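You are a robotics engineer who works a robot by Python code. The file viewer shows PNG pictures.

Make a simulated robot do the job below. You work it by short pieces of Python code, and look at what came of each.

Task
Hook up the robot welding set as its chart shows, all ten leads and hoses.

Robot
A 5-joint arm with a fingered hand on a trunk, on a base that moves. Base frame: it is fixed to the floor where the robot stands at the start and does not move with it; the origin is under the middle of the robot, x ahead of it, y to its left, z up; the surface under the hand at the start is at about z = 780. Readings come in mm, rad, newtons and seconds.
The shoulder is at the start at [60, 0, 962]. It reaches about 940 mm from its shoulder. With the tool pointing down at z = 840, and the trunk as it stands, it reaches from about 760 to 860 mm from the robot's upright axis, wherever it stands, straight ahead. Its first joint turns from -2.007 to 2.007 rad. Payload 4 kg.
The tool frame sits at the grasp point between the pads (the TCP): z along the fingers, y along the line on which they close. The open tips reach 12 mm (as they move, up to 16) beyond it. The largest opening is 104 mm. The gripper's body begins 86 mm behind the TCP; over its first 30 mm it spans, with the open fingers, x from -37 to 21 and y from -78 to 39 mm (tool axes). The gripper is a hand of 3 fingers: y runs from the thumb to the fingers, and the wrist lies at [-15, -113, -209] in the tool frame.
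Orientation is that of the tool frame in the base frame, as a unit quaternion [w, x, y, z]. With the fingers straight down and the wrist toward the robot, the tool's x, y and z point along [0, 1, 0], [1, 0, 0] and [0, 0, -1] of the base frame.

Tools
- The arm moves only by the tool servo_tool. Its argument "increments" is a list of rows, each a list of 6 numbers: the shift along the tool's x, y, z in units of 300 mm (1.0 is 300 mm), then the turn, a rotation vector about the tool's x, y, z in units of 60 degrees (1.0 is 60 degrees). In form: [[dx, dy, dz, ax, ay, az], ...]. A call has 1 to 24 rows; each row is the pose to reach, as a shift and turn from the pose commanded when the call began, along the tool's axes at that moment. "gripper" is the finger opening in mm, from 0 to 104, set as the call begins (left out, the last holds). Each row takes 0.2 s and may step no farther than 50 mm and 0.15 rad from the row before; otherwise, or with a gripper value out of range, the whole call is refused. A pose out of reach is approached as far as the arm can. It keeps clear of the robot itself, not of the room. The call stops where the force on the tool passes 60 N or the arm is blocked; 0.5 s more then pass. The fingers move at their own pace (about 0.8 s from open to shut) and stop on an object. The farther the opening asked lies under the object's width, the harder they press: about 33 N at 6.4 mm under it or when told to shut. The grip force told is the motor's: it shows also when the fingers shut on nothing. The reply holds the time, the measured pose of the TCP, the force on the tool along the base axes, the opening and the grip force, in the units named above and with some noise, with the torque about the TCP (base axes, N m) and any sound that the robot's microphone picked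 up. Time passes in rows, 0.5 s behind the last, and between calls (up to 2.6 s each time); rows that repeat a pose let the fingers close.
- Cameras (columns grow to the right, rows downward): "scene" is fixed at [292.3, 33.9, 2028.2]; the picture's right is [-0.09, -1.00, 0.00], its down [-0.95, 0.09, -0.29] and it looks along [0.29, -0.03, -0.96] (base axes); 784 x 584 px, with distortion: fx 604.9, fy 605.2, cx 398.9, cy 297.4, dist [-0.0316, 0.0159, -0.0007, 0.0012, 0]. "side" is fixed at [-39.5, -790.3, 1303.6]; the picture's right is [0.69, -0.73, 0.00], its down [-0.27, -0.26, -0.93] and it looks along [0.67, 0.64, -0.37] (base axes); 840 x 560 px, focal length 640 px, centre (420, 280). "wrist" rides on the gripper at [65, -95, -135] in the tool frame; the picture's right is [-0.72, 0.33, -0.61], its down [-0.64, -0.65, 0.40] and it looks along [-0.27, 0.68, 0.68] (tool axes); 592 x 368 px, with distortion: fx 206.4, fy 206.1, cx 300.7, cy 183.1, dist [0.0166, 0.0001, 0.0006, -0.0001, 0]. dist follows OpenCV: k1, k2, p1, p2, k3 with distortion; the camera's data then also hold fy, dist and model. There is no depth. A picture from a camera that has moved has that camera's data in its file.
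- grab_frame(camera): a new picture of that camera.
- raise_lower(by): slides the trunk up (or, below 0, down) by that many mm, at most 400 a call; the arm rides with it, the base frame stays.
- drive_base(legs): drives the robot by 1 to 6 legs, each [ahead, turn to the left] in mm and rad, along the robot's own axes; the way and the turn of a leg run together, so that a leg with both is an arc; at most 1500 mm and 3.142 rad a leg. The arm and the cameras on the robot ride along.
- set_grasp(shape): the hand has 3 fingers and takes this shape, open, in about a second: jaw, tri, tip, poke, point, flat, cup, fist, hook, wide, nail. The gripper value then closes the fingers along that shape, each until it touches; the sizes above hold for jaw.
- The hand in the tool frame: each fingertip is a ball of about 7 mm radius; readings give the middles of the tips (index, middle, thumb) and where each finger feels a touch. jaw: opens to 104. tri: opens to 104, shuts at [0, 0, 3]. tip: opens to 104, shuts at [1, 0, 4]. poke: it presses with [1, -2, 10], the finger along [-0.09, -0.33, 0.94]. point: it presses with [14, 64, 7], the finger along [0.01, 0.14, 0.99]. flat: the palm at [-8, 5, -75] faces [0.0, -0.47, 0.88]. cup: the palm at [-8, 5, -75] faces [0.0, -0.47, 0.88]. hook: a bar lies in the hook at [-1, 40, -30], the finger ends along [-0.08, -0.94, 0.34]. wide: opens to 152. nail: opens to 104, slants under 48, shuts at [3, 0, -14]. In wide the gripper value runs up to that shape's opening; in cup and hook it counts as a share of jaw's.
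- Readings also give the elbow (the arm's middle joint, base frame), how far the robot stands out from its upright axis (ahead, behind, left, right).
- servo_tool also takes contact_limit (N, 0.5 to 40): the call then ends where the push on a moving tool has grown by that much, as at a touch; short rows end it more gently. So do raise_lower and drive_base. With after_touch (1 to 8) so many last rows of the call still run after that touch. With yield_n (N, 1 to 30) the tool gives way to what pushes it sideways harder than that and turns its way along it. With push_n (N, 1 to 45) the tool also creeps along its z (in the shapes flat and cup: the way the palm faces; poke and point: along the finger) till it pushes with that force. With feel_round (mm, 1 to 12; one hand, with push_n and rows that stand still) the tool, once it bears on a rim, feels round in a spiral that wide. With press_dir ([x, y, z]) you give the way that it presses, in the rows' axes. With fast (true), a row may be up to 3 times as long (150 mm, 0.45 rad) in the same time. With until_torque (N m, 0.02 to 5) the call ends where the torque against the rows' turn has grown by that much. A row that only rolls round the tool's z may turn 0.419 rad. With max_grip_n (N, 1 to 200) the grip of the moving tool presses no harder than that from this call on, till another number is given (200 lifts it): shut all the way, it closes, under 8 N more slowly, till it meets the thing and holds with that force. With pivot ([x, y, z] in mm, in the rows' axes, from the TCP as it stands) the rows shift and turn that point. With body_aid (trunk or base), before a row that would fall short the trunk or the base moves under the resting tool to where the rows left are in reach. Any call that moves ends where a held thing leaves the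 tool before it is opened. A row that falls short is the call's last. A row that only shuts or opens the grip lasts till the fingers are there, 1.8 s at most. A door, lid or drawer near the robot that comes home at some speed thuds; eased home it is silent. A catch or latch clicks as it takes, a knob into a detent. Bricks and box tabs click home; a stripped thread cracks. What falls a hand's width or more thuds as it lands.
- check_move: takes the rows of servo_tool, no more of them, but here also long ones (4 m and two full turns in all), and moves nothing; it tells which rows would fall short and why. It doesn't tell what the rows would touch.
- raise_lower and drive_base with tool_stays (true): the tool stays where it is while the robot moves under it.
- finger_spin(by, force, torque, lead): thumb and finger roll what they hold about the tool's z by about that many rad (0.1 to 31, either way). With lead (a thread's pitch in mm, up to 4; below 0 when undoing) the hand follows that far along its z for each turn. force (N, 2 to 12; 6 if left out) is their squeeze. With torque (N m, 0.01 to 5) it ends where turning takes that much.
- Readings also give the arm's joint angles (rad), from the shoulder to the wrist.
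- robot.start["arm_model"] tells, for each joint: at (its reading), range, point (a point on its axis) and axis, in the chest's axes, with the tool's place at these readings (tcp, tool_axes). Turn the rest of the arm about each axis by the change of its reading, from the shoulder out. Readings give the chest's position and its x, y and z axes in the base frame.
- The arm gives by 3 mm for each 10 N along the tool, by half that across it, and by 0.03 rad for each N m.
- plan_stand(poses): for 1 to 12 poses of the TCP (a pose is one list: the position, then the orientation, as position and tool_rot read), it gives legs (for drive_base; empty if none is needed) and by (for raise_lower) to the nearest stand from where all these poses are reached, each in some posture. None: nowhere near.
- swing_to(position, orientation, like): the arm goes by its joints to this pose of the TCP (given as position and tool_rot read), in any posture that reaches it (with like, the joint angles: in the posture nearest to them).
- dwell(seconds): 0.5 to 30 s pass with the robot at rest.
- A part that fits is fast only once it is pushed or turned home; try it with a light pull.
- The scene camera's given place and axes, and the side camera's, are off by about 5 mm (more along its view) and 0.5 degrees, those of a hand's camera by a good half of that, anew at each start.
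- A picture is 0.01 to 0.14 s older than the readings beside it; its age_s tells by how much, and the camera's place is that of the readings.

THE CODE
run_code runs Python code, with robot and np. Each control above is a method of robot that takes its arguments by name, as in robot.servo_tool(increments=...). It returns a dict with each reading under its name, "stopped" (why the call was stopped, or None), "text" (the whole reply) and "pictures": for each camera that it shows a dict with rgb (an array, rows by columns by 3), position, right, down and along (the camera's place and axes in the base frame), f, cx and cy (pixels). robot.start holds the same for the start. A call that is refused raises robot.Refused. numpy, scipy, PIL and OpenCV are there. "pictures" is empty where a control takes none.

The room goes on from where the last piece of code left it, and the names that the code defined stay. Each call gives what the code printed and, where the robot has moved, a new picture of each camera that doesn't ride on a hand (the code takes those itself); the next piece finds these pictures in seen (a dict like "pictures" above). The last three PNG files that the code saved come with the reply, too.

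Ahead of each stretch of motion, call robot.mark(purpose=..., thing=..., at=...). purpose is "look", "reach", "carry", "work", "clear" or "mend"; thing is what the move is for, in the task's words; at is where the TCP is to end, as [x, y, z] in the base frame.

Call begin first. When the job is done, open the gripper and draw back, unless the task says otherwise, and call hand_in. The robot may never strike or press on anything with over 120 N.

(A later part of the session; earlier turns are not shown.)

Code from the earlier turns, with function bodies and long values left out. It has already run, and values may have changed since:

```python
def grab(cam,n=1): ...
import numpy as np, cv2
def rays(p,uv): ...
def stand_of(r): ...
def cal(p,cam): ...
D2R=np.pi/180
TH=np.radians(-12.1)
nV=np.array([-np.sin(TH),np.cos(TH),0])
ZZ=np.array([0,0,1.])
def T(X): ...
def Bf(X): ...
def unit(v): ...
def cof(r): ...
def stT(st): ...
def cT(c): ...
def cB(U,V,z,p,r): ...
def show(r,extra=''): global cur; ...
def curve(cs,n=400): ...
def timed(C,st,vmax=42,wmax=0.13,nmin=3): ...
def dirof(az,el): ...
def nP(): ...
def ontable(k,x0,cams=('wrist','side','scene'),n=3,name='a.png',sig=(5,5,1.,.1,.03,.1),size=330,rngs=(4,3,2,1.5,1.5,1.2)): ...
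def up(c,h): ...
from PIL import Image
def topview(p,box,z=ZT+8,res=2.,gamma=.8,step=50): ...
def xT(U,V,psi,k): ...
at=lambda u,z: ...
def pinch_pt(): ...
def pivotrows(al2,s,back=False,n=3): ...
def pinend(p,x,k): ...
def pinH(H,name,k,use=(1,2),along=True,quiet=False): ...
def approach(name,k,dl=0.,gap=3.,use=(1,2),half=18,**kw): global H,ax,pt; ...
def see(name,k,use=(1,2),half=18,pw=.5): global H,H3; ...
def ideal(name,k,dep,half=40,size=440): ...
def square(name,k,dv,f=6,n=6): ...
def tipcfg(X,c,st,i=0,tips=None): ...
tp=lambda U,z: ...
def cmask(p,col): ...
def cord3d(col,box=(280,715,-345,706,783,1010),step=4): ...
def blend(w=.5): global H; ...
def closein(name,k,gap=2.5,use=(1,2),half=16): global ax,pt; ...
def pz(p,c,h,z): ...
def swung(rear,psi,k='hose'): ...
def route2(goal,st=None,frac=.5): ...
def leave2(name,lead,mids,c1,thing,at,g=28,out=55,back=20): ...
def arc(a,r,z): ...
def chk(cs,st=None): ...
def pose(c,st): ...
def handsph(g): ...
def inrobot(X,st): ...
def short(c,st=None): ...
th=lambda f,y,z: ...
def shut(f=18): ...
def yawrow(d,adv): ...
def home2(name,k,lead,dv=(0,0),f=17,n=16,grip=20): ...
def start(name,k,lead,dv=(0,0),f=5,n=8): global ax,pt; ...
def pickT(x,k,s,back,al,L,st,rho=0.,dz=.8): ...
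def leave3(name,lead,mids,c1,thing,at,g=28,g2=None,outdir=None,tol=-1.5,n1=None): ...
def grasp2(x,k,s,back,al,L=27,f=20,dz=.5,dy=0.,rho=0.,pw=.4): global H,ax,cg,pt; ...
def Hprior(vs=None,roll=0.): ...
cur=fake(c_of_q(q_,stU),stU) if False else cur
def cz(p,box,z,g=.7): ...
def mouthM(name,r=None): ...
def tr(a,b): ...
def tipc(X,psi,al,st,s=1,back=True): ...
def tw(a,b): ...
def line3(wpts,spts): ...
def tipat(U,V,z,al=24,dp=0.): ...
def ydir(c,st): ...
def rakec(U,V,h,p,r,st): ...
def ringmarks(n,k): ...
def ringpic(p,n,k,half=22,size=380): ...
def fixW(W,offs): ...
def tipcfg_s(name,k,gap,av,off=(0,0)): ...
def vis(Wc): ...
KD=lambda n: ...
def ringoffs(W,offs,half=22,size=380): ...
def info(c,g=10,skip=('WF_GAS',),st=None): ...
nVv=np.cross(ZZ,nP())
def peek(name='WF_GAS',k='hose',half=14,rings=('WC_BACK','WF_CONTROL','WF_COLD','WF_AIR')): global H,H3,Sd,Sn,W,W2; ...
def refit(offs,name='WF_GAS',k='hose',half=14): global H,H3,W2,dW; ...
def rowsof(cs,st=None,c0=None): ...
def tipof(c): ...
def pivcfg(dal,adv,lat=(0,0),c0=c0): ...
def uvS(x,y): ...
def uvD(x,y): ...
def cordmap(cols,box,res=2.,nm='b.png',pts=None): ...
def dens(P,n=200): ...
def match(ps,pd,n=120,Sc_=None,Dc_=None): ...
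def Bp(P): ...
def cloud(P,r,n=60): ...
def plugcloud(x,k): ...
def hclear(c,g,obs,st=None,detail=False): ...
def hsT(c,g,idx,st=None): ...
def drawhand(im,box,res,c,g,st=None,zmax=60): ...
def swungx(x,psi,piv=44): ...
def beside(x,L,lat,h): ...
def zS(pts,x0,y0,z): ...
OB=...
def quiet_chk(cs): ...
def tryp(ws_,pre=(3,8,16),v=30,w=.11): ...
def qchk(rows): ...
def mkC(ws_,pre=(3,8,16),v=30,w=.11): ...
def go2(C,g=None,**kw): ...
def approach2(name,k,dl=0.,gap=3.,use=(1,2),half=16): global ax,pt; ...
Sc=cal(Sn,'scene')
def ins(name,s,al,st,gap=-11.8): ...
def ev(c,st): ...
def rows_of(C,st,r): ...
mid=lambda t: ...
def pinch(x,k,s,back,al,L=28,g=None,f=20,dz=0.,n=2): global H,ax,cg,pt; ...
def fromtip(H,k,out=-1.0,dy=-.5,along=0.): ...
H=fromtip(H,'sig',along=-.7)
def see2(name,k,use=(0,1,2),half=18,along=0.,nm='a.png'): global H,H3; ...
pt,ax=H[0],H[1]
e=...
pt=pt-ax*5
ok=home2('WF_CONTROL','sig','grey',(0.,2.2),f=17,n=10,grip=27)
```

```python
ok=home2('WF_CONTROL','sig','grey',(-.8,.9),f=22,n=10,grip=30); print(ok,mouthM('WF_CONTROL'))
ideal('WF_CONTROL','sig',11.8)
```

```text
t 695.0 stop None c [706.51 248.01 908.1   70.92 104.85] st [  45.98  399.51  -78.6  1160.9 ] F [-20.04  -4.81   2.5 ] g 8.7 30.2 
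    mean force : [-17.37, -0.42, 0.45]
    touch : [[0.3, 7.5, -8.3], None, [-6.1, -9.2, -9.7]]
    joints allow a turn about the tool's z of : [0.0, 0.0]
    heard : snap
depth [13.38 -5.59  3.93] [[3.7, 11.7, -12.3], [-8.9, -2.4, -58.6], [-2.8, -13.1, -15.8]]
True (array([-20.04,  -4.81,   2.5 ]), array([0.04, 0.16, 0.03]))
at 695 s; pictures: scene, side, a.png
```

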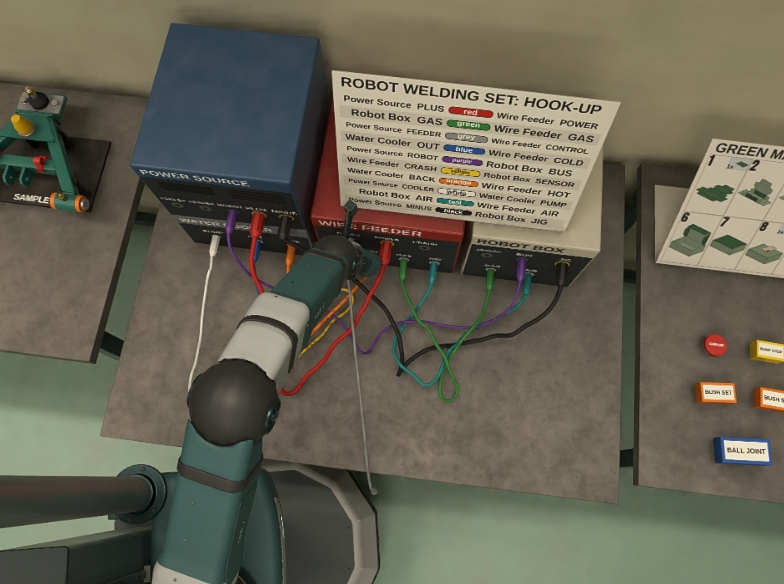

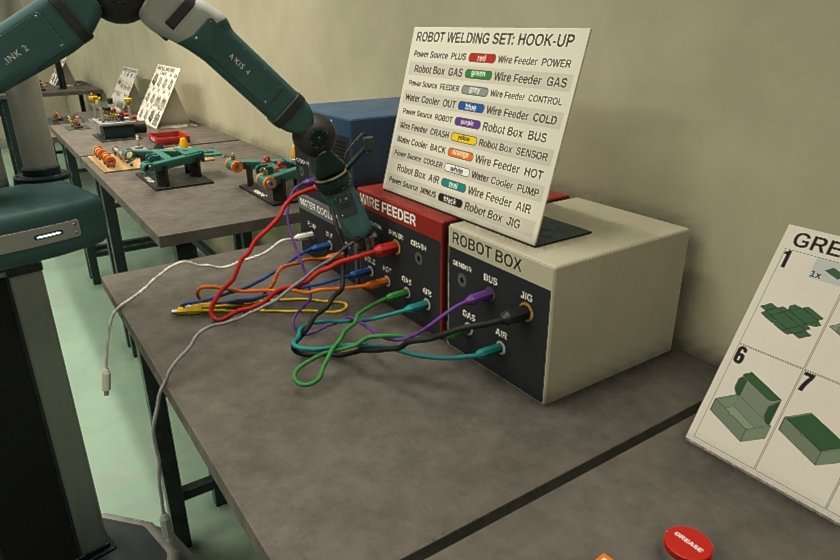

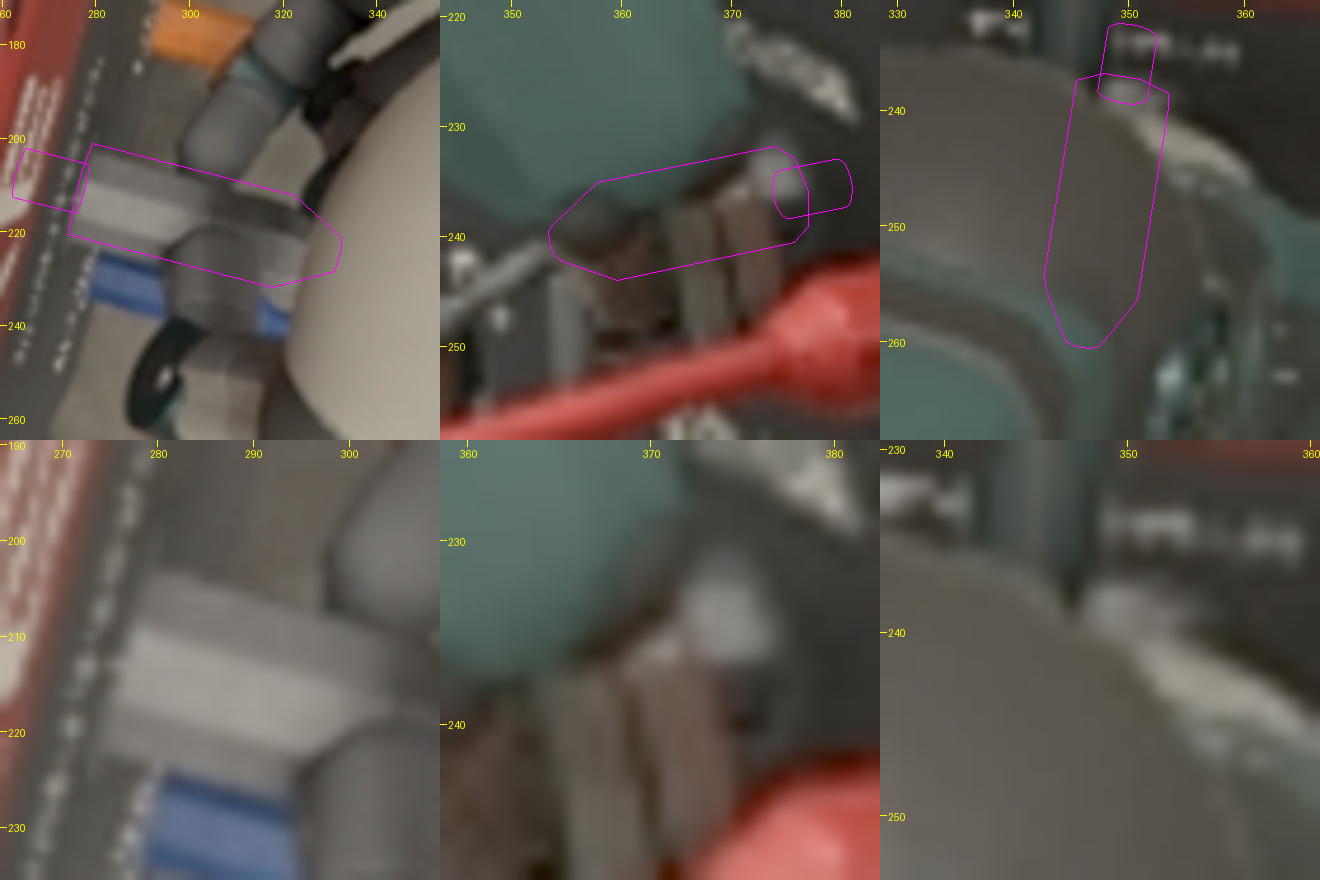

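```python
Sd=grab('side',10); Dc=cal(Sd,'side')
a=topview(Sc,(340,480,330,470),res=6,step=20); b=cz(Sd,(160,275,250,335),14,.7)
im=Image.new('RGB',(a.width+b.width,max(a.height,b.height))); im.paste(a,(0,0)); im.paste(b,(a.width,0)); im.save('a.png')
cz(Sd,(60,260,260,560),4,.7).save('b.png')
```

```text
at 695 s; pictures: b.png
```

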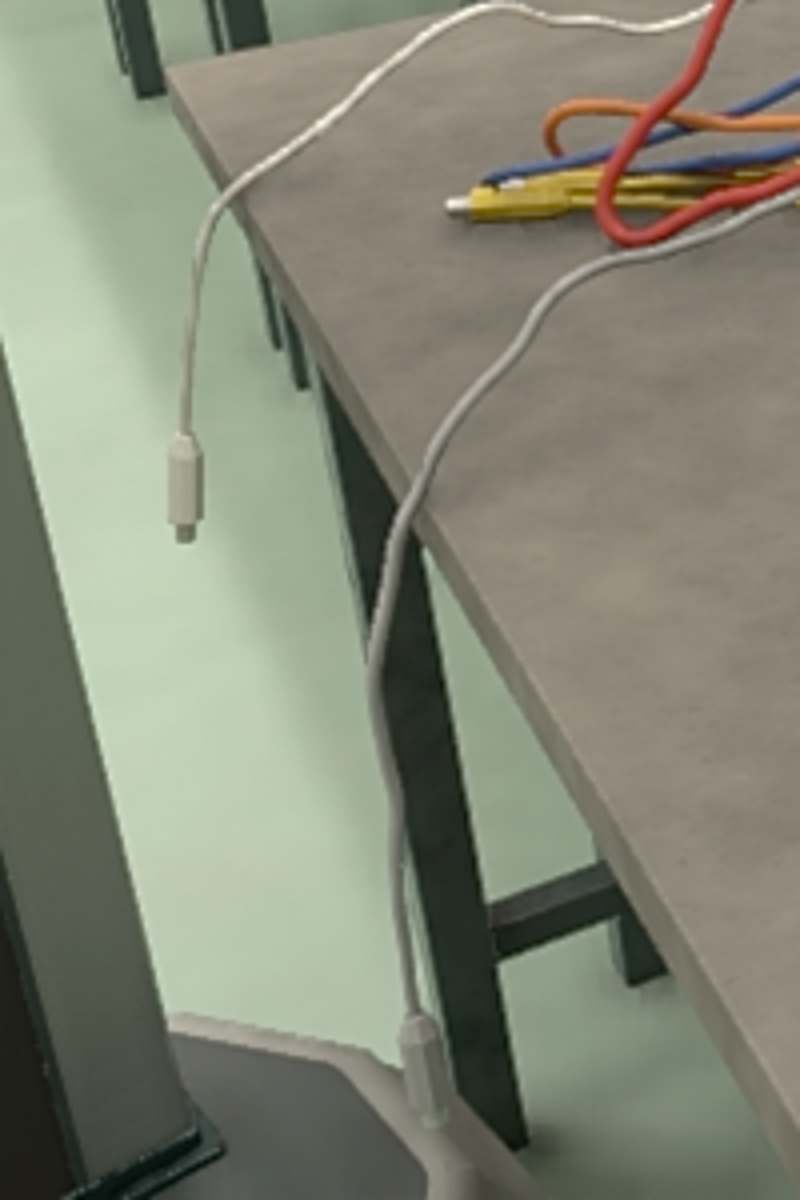

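```python
a.save('a.png'); b.save('c.png'); print(a.size,b.size)
print('grey',T(tr((373.5,492),(166,527))), 'on U=270:',[T(Dc['position']+unit(np.ravel(rays(Dc,np.array([uv]))))*(270-T(Dc['position'])[0])/T(unit(np.ravel(rays(Dc,np.array([uv])))))[0]).round() for uv in ((166.,527),(106.,381))])
```

```text
(840, 840) (1260, 840)
grey [240.99 145.66 523.08] on U=270: [array([270., 353., 349.]), array([270., 939., 404.])]
at 695 s; pictures: a.png, c.png
```

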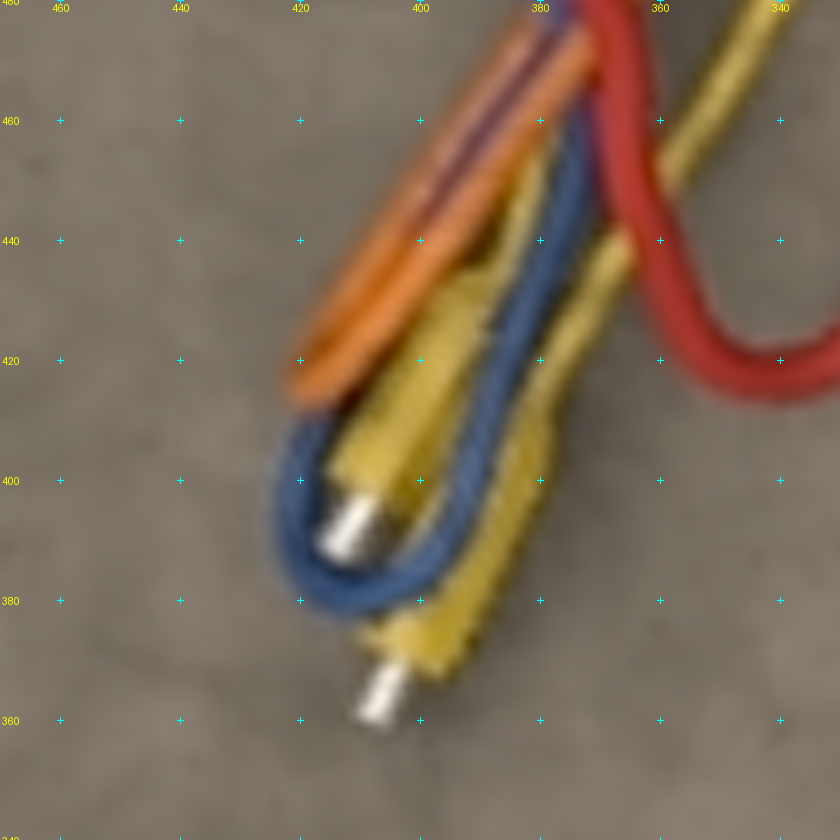

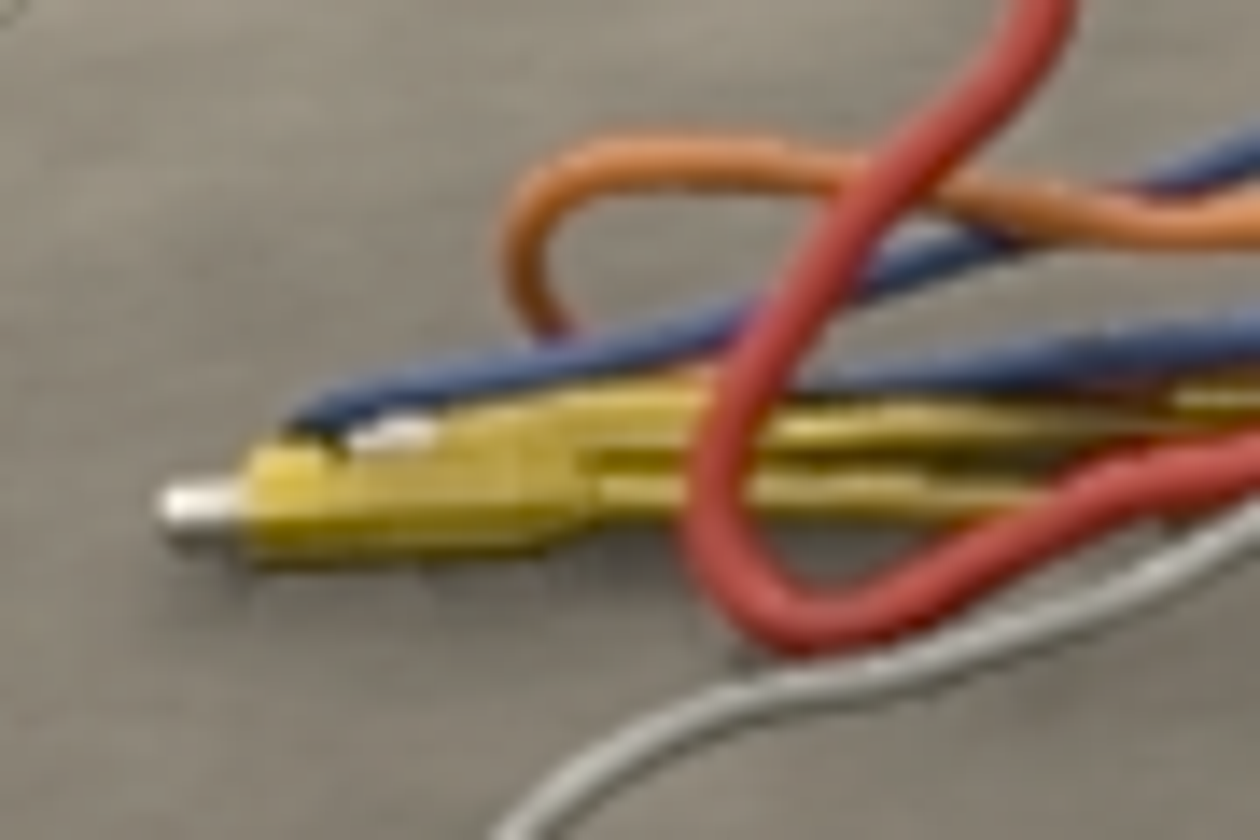

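```python
xy1=ontable('sig',xT(371,401,153,'sig'),cams=('side',),n=6,sig=(3,3,.1,.05,.005,.2),rngs=(2,1.5,1.2),name=None)
xy1=xT(371,401.5,154,'sig')
OB['blue']=cloud([[676,450,841],[600,410,832],[520,380,820],[470,372,812],[430,382,806],[395,392,802],[382,402,799],[380,412,794],[388,420,790],[410,419,790],[450,395,795],[500,360,805],[570,305,820],[676,275,836]],4,150)
OB['ora']=cloud([[676,375,841],[620,355,835],[550,338,812],[490,368,800],[440,402,797],[418,412,805],[412,408,822],[430,395,832],[480,358,832],[560,290,828],[676,208,836]],4,150)
OB['grey']=cloud([[676,245,916],[620,236,905],[560,225,878],[500,210,840],[430,195,795],[350,175,786],[283,155,786]],2.6)
OB['wht']=cloud([[676,541,841],[600,540,825],[500,535,795],[400,535,786],[330,520,786],[283,500,786]],2.6)
st=stand_of(cur); st[:2]=Bf([48.7,400,0])[:2]
for L_ in (-20,-12,5):
    c,e=pickT(xy1,'sig',-1,True,35,L_,st)[:2]; print(L_,'mis %.0f'%np.degrees(e),info(c,28,(),st),{k:v for k,v in hclear(c,28,OB,st).items() if v[0]<25})
xo=xy1.copy(); xo[:3]+=dirof(150*D2R+TH,0)*62
c,e=pickT(xo,'sig',-1,True,35,28,st)[:2]; print('out','mis %.0f'%np.degrees(e),info(c,28,(),st),{k:v for k,v in hclear(c,28,OB,st).items() if v[0]<25})
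cS=pickT(xy1,'sig',-1,True,35,-21,st)[0]; c1=up(cS,16)
c0=cof(cur); od=ZZ*.8-nP()*.55-nV*.1
mids=[cB(600,245,985,76,108),cB(470,290,950,98,118),cB(375,370,885,124,127)]
C=list(timed(curve([c0,c0+np.r_[od*25,0,0],c0+np.r_[od*58,0,0]]+mids+[c1]),st,42,.148)); print(len(C),[min((v[0],k) for k,v in hclear(c,28,OB).items()) for c in C]); print(qchk(rowsof(C)))
```

```text
fit face [371.48 403.5  788.61] az 153.6 el 0.0 roll -0 n [49] med 0.40 sd [0.34 0.51 0.1 ] [1.37 0.28] 
-20 mis -15 (array([345.5, 416.5, 778.5, 139.1, 130.7]), 're 493 m 0.38', [('tips', 1.8), ('table', 2.4), ('PS_PLUS', 109.2)]) {'redP': (23.4, 47), 'blue': (6.1, 13), 'ora': (4.0, 21)}
-12 mis -16 (array([352.8, 413.2, 778.5, 139.1, 130.7]), 're 499 m 0.40', [('tips', 1.8), ('table', 2.4), ('PS_PLUS', 101.4)]) {'redP': (18.0, 43), 'blue': (-1.7, 13), 'ora': (-1.0, 21)}
5 mis -18 (array([368.2, 405.9, 778.5, 139.1, 130.7]), 're 511 m 0.43', [('tips', 1.8), ('table', 2.4), ('PS_PLUS', 85.5)]) {'redP': (3.6, 43), 'blue': (-10.0, 13), 'ora': (-7.3, 21)}
out mis -13 (array([334.7, 426.2, 778.5, 139.1, 130.7]), 're 486 m 0.34', [('tips', 1.8), ('table', 2.4), ('PS_ROBOT', 120.9)]) {'blue': (20.9, 17), 'ora': (17.3, 21)}
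15 [(8.2, 'red'), (13.1, 'blk'), (26.8, 'blk'), (49.0, 'blk1'), (73.7, 'red'), (85.4, 'grey'), (96.2, 'red'), (89.0, 'redP'), (77.0, 'redP'), (68.0, 'redP'), (62.0, 'ora'), (34.8, 'ora'), (-10.0, 'redP'), (6.1, 'redP'), (12.5, 'blue')]
would fall short: row 13 (row 13: the arm can't take that pose from this posture; short by 11.0 mm and 0.035 rad; no clear posture reaches the last po
at 695 s; pictures: scene, side
```

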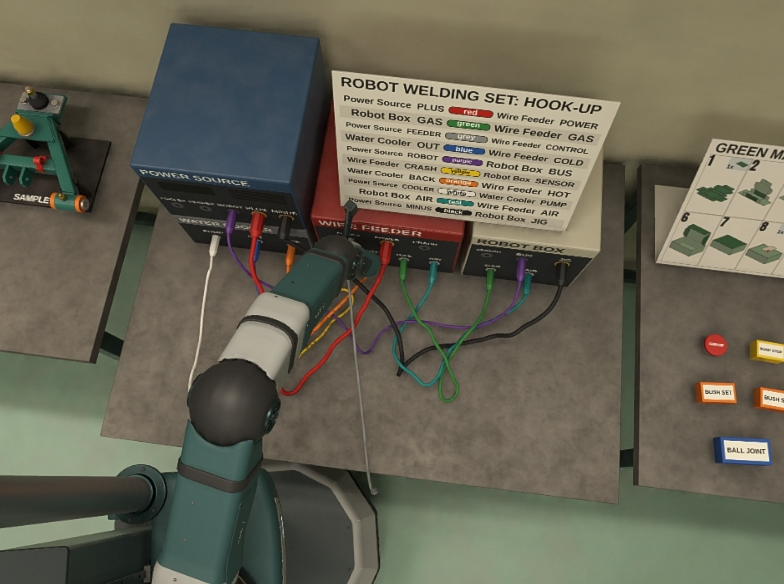

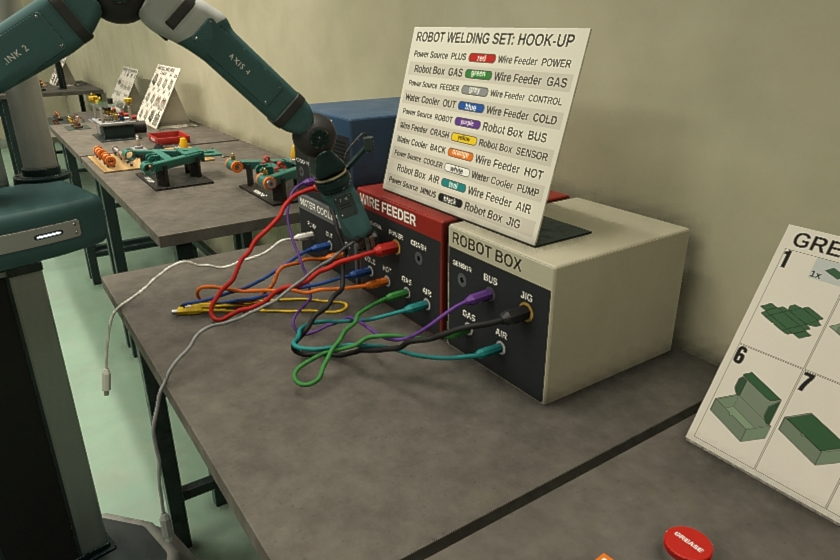

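```python
import inspect
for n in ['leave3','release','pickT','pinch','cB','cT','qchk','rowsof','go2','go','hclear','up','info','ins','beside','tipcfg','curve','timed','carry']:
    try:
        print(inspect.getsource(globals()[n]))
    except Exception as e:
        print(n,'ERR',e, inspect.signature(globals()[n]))
```

```text
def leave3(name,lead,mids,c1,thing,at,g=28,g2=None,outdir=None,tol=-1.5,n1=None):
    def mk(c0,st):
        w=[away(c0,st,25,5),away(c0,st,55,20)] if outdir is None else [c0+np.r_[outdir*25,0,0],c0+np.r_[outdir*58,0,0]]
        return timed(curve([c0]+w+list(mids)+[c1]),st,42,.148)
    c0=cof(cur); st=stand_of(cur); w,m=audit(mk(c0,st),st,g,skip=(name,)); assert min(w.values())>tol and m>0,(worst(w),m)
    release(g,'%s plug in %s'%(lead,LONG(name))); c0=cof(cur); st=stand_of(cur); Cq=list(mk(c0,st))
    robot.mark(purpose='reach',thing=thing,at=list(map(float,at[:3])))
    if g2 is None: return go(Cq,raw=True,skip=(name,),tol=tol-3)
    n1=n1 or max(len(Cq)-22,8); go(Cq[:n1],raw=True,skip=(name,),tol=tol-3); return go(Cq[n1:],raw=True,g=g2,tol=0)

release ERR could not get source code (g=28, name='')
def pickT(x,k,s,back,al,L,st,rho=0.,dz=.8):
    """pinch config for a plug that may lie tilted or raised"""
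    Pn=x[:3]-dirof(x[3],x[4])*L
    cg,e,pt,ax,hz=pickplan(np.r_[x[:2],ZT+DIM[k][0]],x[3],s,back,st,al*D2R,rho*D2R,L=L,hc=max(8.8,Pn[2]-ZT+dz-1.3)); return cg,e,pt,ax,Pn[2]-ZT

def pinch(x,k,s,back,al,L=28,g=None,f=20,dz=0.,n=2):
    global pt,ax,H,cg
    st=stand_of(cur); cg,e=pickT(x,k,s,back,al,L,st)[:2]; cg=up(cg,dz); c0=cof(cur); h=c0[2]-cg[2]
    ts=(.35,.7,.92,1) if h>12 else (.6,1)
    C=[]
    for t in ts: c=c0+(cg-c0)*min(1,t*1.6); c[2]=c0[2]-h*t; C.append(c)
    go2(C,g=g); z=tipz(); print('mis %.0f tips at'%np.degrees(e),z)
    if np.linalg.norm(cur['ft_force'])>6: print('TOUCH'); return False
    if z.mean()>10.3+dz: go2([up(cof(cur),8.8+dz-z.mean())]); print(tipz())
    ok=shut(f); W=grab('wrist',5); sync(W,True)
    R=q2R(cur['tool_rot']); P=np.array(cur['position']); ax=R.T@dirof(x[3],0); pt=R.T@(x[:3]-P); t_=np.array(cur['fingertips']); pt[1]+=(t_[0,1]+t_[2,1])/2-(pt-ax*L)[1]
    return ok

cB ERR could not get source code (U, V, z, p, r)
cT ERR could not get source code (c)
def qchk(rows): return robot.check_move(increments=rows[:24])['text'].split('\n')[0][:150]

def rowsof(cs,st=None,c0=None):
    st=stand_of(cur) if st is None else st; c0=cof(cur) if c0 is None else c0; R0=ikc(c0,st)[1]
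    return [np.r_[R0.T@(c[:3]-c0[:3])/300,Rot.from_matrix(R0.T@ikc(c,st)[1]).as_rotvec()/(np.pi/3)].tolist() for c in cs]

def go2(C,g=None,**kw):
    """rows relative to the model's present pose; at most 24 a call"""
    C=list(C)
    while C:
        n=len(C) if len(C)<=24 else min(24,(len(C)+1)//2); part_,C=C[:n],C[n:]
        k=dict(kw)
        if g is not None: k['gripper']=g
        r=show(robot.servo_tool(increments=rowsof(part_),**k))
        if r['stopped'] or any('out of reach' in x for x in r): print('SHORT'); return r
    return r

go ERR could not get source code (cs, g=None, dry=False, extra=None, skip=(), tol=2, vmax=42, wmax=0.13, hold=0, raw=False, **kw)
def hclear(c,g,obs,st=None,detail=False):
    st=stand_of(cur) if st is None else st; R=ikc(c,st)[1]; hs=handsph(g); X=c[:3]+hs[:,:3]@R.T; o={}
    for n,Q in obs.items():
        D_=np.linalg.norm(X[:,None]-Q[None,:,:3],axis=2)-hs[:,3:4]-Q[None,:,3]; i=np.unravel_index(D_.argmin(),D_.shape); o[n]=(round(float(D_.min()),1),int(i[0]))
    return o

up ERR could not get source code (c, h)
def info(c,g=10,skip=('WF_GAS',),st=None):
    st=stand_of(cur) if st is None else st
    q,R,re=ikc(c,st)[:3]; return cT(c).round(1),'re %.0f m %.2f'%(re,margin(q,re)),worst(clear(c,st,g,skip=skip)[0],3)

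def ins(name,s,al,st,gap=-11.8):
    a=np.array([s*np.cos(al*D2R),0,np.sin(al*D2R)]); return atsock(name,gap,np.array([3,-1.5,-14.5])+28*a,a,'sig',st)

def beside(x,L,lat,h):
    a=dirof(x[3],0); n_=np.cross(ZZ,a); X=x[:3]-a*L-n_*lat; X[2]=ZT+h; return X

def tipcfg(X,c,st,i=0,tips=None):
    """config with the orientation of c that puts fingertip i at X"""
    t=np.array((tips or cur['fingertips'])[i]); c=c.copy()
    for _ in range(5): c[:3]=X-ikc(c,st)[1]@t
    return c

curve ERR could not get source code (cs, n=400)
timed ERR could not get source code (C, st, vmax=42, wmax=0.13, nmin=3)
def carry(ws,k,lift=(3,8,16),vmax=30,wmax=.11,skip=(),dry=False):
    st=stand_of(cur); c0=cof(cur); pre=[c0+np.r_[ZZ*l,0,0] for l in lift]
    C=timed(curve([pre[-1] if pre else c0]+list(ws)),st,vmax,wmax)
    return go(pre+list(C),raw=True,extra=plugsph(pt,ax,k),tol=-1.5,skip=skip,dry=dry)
at 695 s; pictures: none, as the robot has not moved
```

```python
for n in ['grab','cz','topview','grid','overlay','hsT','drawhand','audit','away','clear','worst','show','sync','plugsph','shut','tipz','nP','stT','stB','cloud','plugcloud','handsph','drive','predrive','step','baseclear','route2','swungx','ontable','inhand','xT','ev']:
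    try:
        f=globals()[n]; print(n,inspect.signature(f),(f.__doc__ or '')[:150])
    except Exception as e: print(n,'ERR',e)
Sc=grab('scene',3); Dc=grab('side',3); W=grab('wrist',3)
from PIL import Image
Image.fromarray(np.clip(Sc['rgb'],0,255).astype(np.uint8)).resize((1568,1168),Image.LANCZOS).save('a.png')
Image.fromarray(np.clip(Dc['rgb'],0,255).astype(np.uint8)).resize((1680,1120),Image.LANCZOS).save('b.png')
print(cT(cof(cur)),stT(stand_of(cur)),xT(xy1))
```

```text
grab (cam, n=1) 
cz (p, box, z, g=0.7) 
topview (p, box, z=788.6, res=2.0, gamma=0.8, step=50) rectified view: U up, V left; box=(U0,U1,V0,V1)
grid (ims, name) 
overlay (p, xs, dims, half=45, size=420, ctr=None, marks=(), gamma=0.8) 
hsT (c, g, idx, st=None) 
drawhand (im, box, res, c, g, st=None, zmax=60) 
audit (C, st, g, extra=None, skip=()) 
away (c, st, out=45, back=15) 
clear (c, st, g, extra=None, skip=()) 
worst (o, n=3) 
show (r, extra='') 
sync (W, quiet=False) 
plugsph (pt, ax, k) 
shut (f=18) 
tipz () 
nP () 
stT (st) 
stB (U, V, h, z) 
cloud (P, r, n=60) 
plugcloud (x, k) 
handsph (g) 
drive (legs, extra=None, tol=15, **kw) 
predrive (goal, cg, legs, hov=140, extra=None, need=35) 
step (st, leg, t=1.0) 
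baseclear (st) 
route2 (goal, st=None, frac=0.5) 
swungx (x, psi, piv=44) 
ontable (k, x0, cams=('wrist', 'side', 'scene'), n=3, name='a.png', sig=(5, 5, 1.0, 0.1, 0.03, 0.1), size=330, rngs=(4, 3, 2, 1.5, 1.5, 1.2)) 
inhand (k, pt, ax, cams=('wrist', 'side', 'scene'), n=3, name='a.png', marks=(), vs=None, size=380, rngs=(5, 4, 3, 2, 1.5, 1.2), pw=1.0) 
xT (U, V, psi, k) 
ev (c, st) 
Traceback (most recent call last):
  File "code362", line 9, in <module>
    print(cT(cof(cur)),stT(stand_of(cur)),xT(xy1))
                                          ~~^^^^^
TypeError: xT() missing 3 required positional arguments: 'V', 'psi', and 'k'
at 695 s; pictures: a.png, b.png
```

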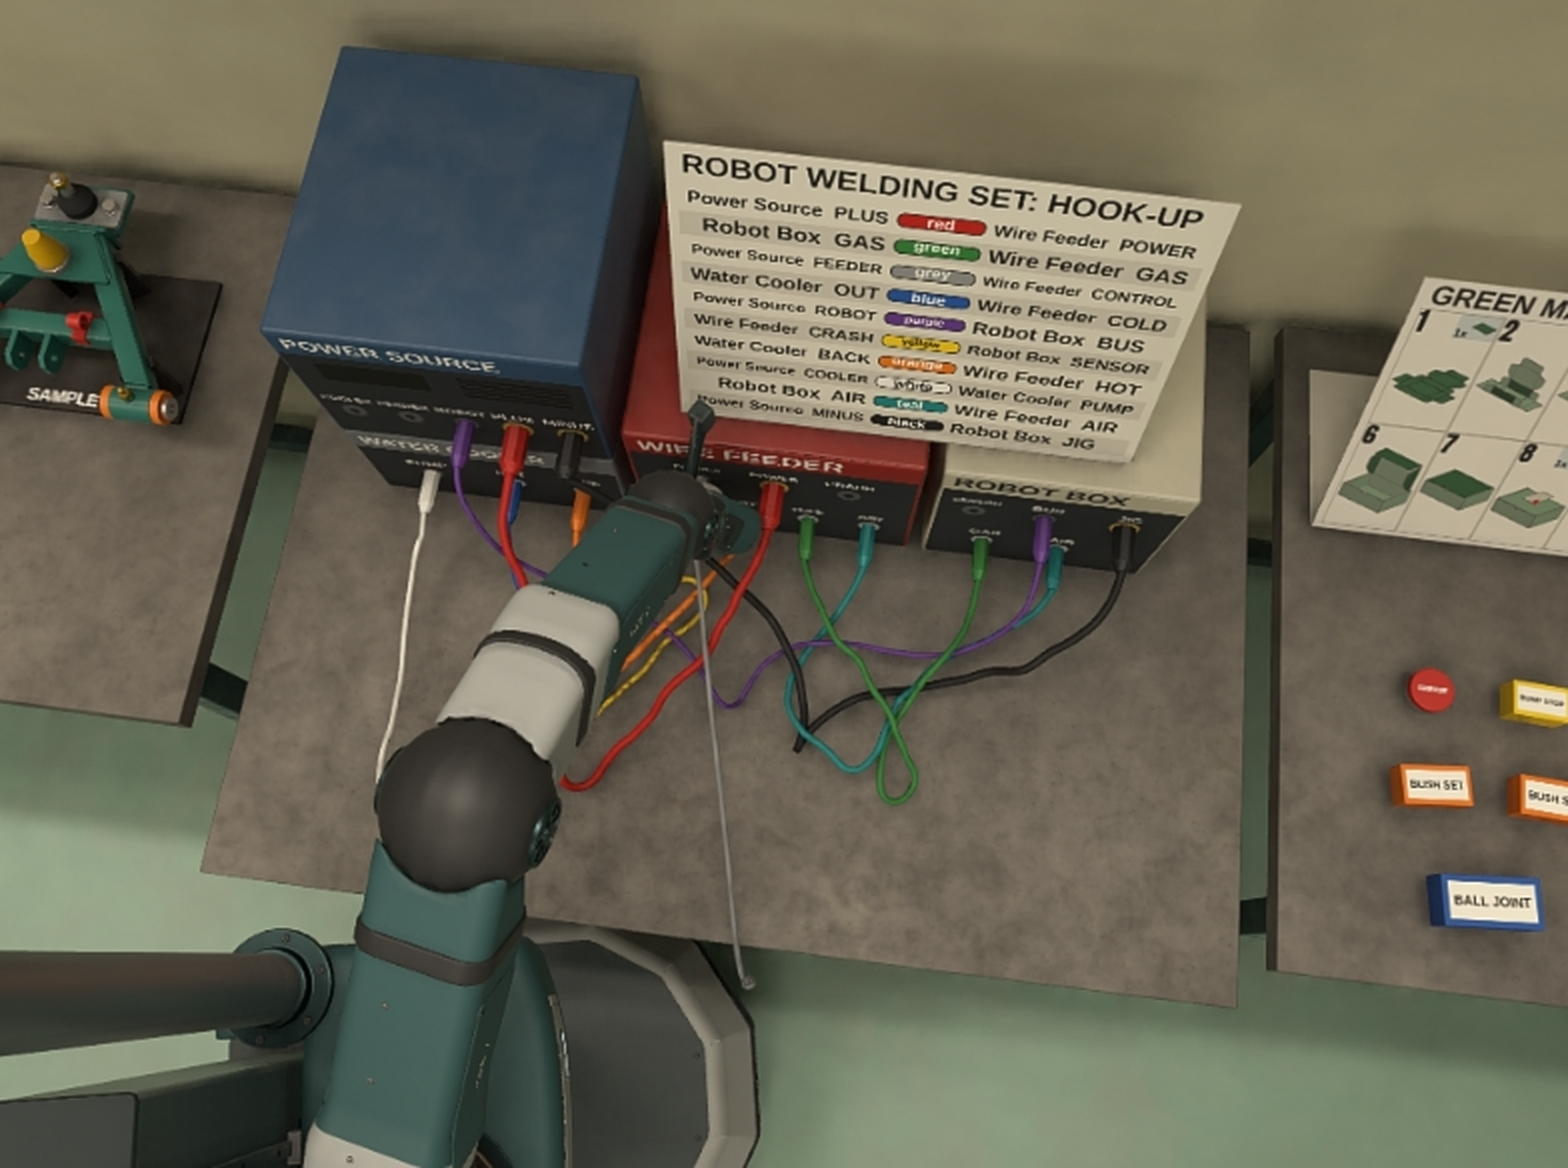

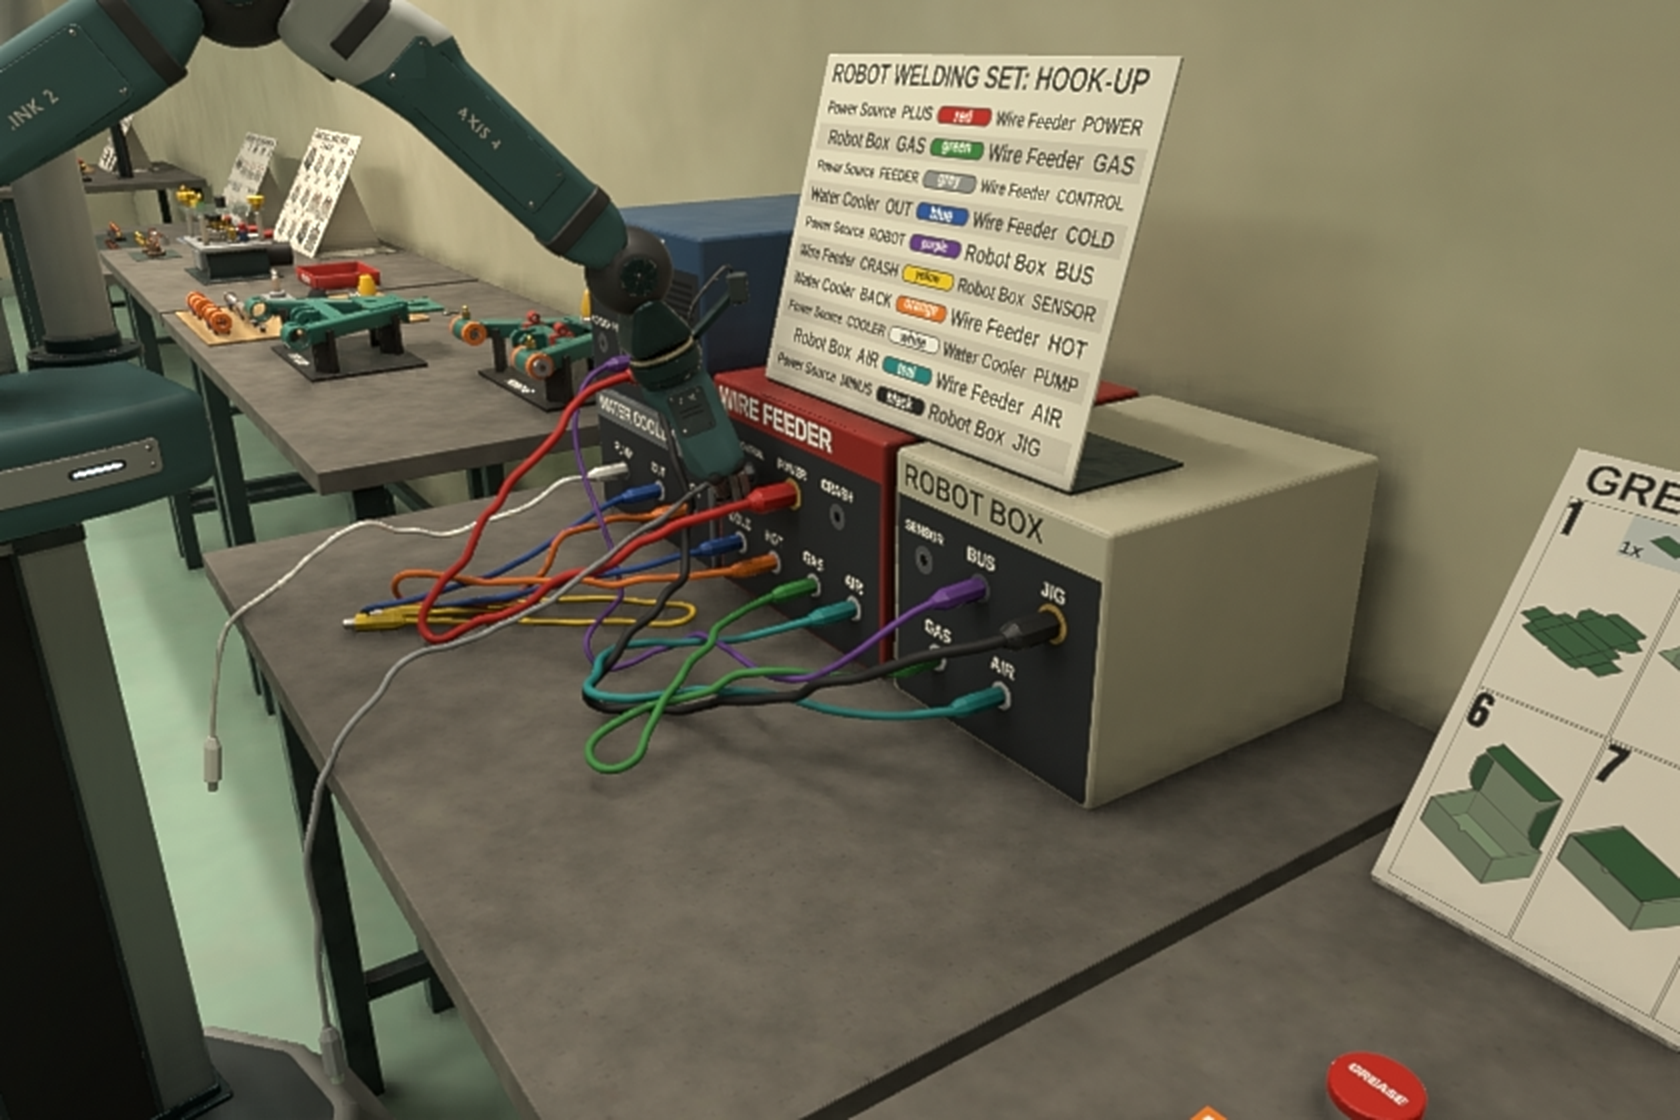

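```python
st=stand_of(cur); c0=cof(cur)
print(cT(c0).round(1),np.round(stT(st),1),xy1,T(xy1[:3]),cur['ft_force'],cur['opening'] if 'opening' in cur else cur.keys())
im=cz(Dc,(150,260,370,345),7,.7)
print(type(im))
(im if isinstance(im,Image.Image) else Image.fromarray(im)).save('a.png')
im=cz(W,(0,0,592,368),3,.7); (im if isinstance(im,Image.Image) else Image.fromarray(im)).save('b.png')
for n,Q in OB.items():
    Qt=np.array([T(q[:3]) for q in Q]); print(n,len(Q),Qt[::max(1,len(Q)//8)].round(0).tolist())
cS=pickT(xy1,'sig',-1,True,35,-21,st)[0]; print(info(cS,28,skip=()), hclear(cS,28,OB))
```

```text
[706.5 248.  908.1  70.9 104.9] [  46.   399.5  -78.6 1160.9] [446.92 314.81 788.6    2.48   0.     0.  ] [371.  401.5 788.6] [-20.6, -0.5, 2.5] dict_keys(['stopped', 'text', 't', 'position', 'tool_rot', 'ft_force', 'mean force', 'wrist_torque', 'gripper_width', 'finger_force', 'shape', 'fingertips', 'touch', 'joint angles', 'elbow', "joints allow a turn about the tool's z of", 'trunk travel left (down, up)', 'robot x, y, heading', 'stands out', 'chest position', 'chest axes', 'heard', 'pictures'])
<class 'PIL.Image.Image'>
pur 60 [[575.0, 263.0, 812.0], [557.0, 242.0, 816.0], [537.0, 223.0, 815.0], [520.0, 207.0, 808.0], [514.0, 190.0, 798.0], [530.0, 181.0, 786.0], [555.0, 168.0, 792.0], [573.0, 151.0, 804.0], [584.0, 130.0, 818.0]]
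red 60 [[678.0, 168.0, 918.0], [641.0, 178.0, 911.0], [607.0, 192.0, 900.0], [576.0, 209.0, 884.0], [547.0, 225.0, 864.0], [520.0, 251.0, 852.0], [495.0, 268.0, 828.0], [468.0, 290.0, 813.0], [440.0, 311.0, 797.0]]
blk 120 [[668.0, 306.0, 927.0], [652.0, 261.0, 918.0], [621.0, 203.0, 912.0], [590.0, 149.0, 882.0], [539.0, 113.0, 857.0], [498.0, 106.0, 815.0], [531.0, 86.0, 794.0], [562.0, 25.0, 810.0]]
teal 100 [[611.0, 108.0, 819.0], [573.0, 121.0, 817.0], [535.0, 131.0, 819.0], [500.0, 117.0, 824.0], [477.0, 86.0, 828.0], [462.0, 54.0, 834.0], [493.0, 33.0, 832.0], [531.0, 22.0, 831.0], [563.0, 2.0, 829.0]]
grn 100 [[455.0, 28.0, 812.0], [447.0, -3.0, 802.0], [480.0, -3.0, 813.0], [509.0, 18.0, 828.0], [539.0, 39.0, 839.0], [567.0, 62.0, 840.0], [599.0, 86.0, 835.0], [633.0, 108.0, 836.0], [667.0, 130.0, 836.0]]
redP 80 [[677.0, 410.0, 985.0], [631.0, 409.0, 975.0], [597.0, 398.0, 947.0], [559.0, 389.0, 924.0], [520.0, 378.0, 901.0], [488.0, 368.0, 870.0], [462.0, 360.0, 837.0], [427.0, 350.0, 811.0]]
blk1 100 [[676.0, 359.0, 990.0], [682.0, 349.0, 952.0], [665.0, 307.0, 939.0], [664.0, 285.0, 909.0], [639.0, 235.0, 928.0], [614.0, 190.0, 907.0], [588.0, 148.0, 881.0], [549.0, 118.0, 861.0], [507.0, 105.0, 834.0]]
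blue 150 [[676.0, 450.0, 841.0], [604.0, 412.0, 833.0], [529.0, 383.0, 821.0], [450.0, 377.0, 809.0], [381.0, 408.0, 796.0], [447.0, 397.0, 795.0], [512.0, 350.0, 808.0], [577.0, 303.0, 821.0], [654.0, 281.0, 833.0]]
ora 150 [[676.0, 375.0, 841.0], [604.0, 351.0, 830.0], [533.0, 347.0, 809.0], [466.0, 384.0, 799.0], [414.0, 407.0, 823.0], [475.0, 362.0, 832.0], [534.0, 312.0, 829.0], [595.0, 265.0, 830.0], [658.0, 220.0, 835.0]]
grey 60 [[676.0, 245.0, 916.0], [626.0, 237.0, 906.0], [579.0, 229.0, 887.0], [535.0, 219.0, 862.0], [492.0, 208.0, 835.0], [450.0, 199.0, 808.0], [403.0, 188.0, 792.0], [354.0, 176.0, 786.0], [304.0, 161.0, 786.0]]
wht 60 [[676.0, 541.0, 841.0], [629.0, 540.0, 831.0], [582.0, 539.0, 820.0], [536.0, 537.0, 806.0], [490.0, 535.0, 794.0], [442.0, 535.0, 790.0], [394.0, 534.0, 786.0], [347.0, 524.0, 786.0], [302.0, 508.0, 786.0]]
(array([344.6, 417. , 778.5, 139.1, 130.7]), 're 495 m 0.38', [('tips', 1.8), ('table', 2.4), ('PS_PLUS', 110.2)]) {'pur': (142.9, 45), 'red': (69.5, 35), 'blk': (162.4, 43), 'teal': (254.8, 35), 'grn': (293.6, 45), 'redP': (24.1, 47), 'blk1': (142.9, 43), 'blue': (7.1, 13), 'ora': (4.8, 21), 'grey': (166.9, 35), 'wht': (75.2, 16)}
at 695 s; pictures: a.png, b.png
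```

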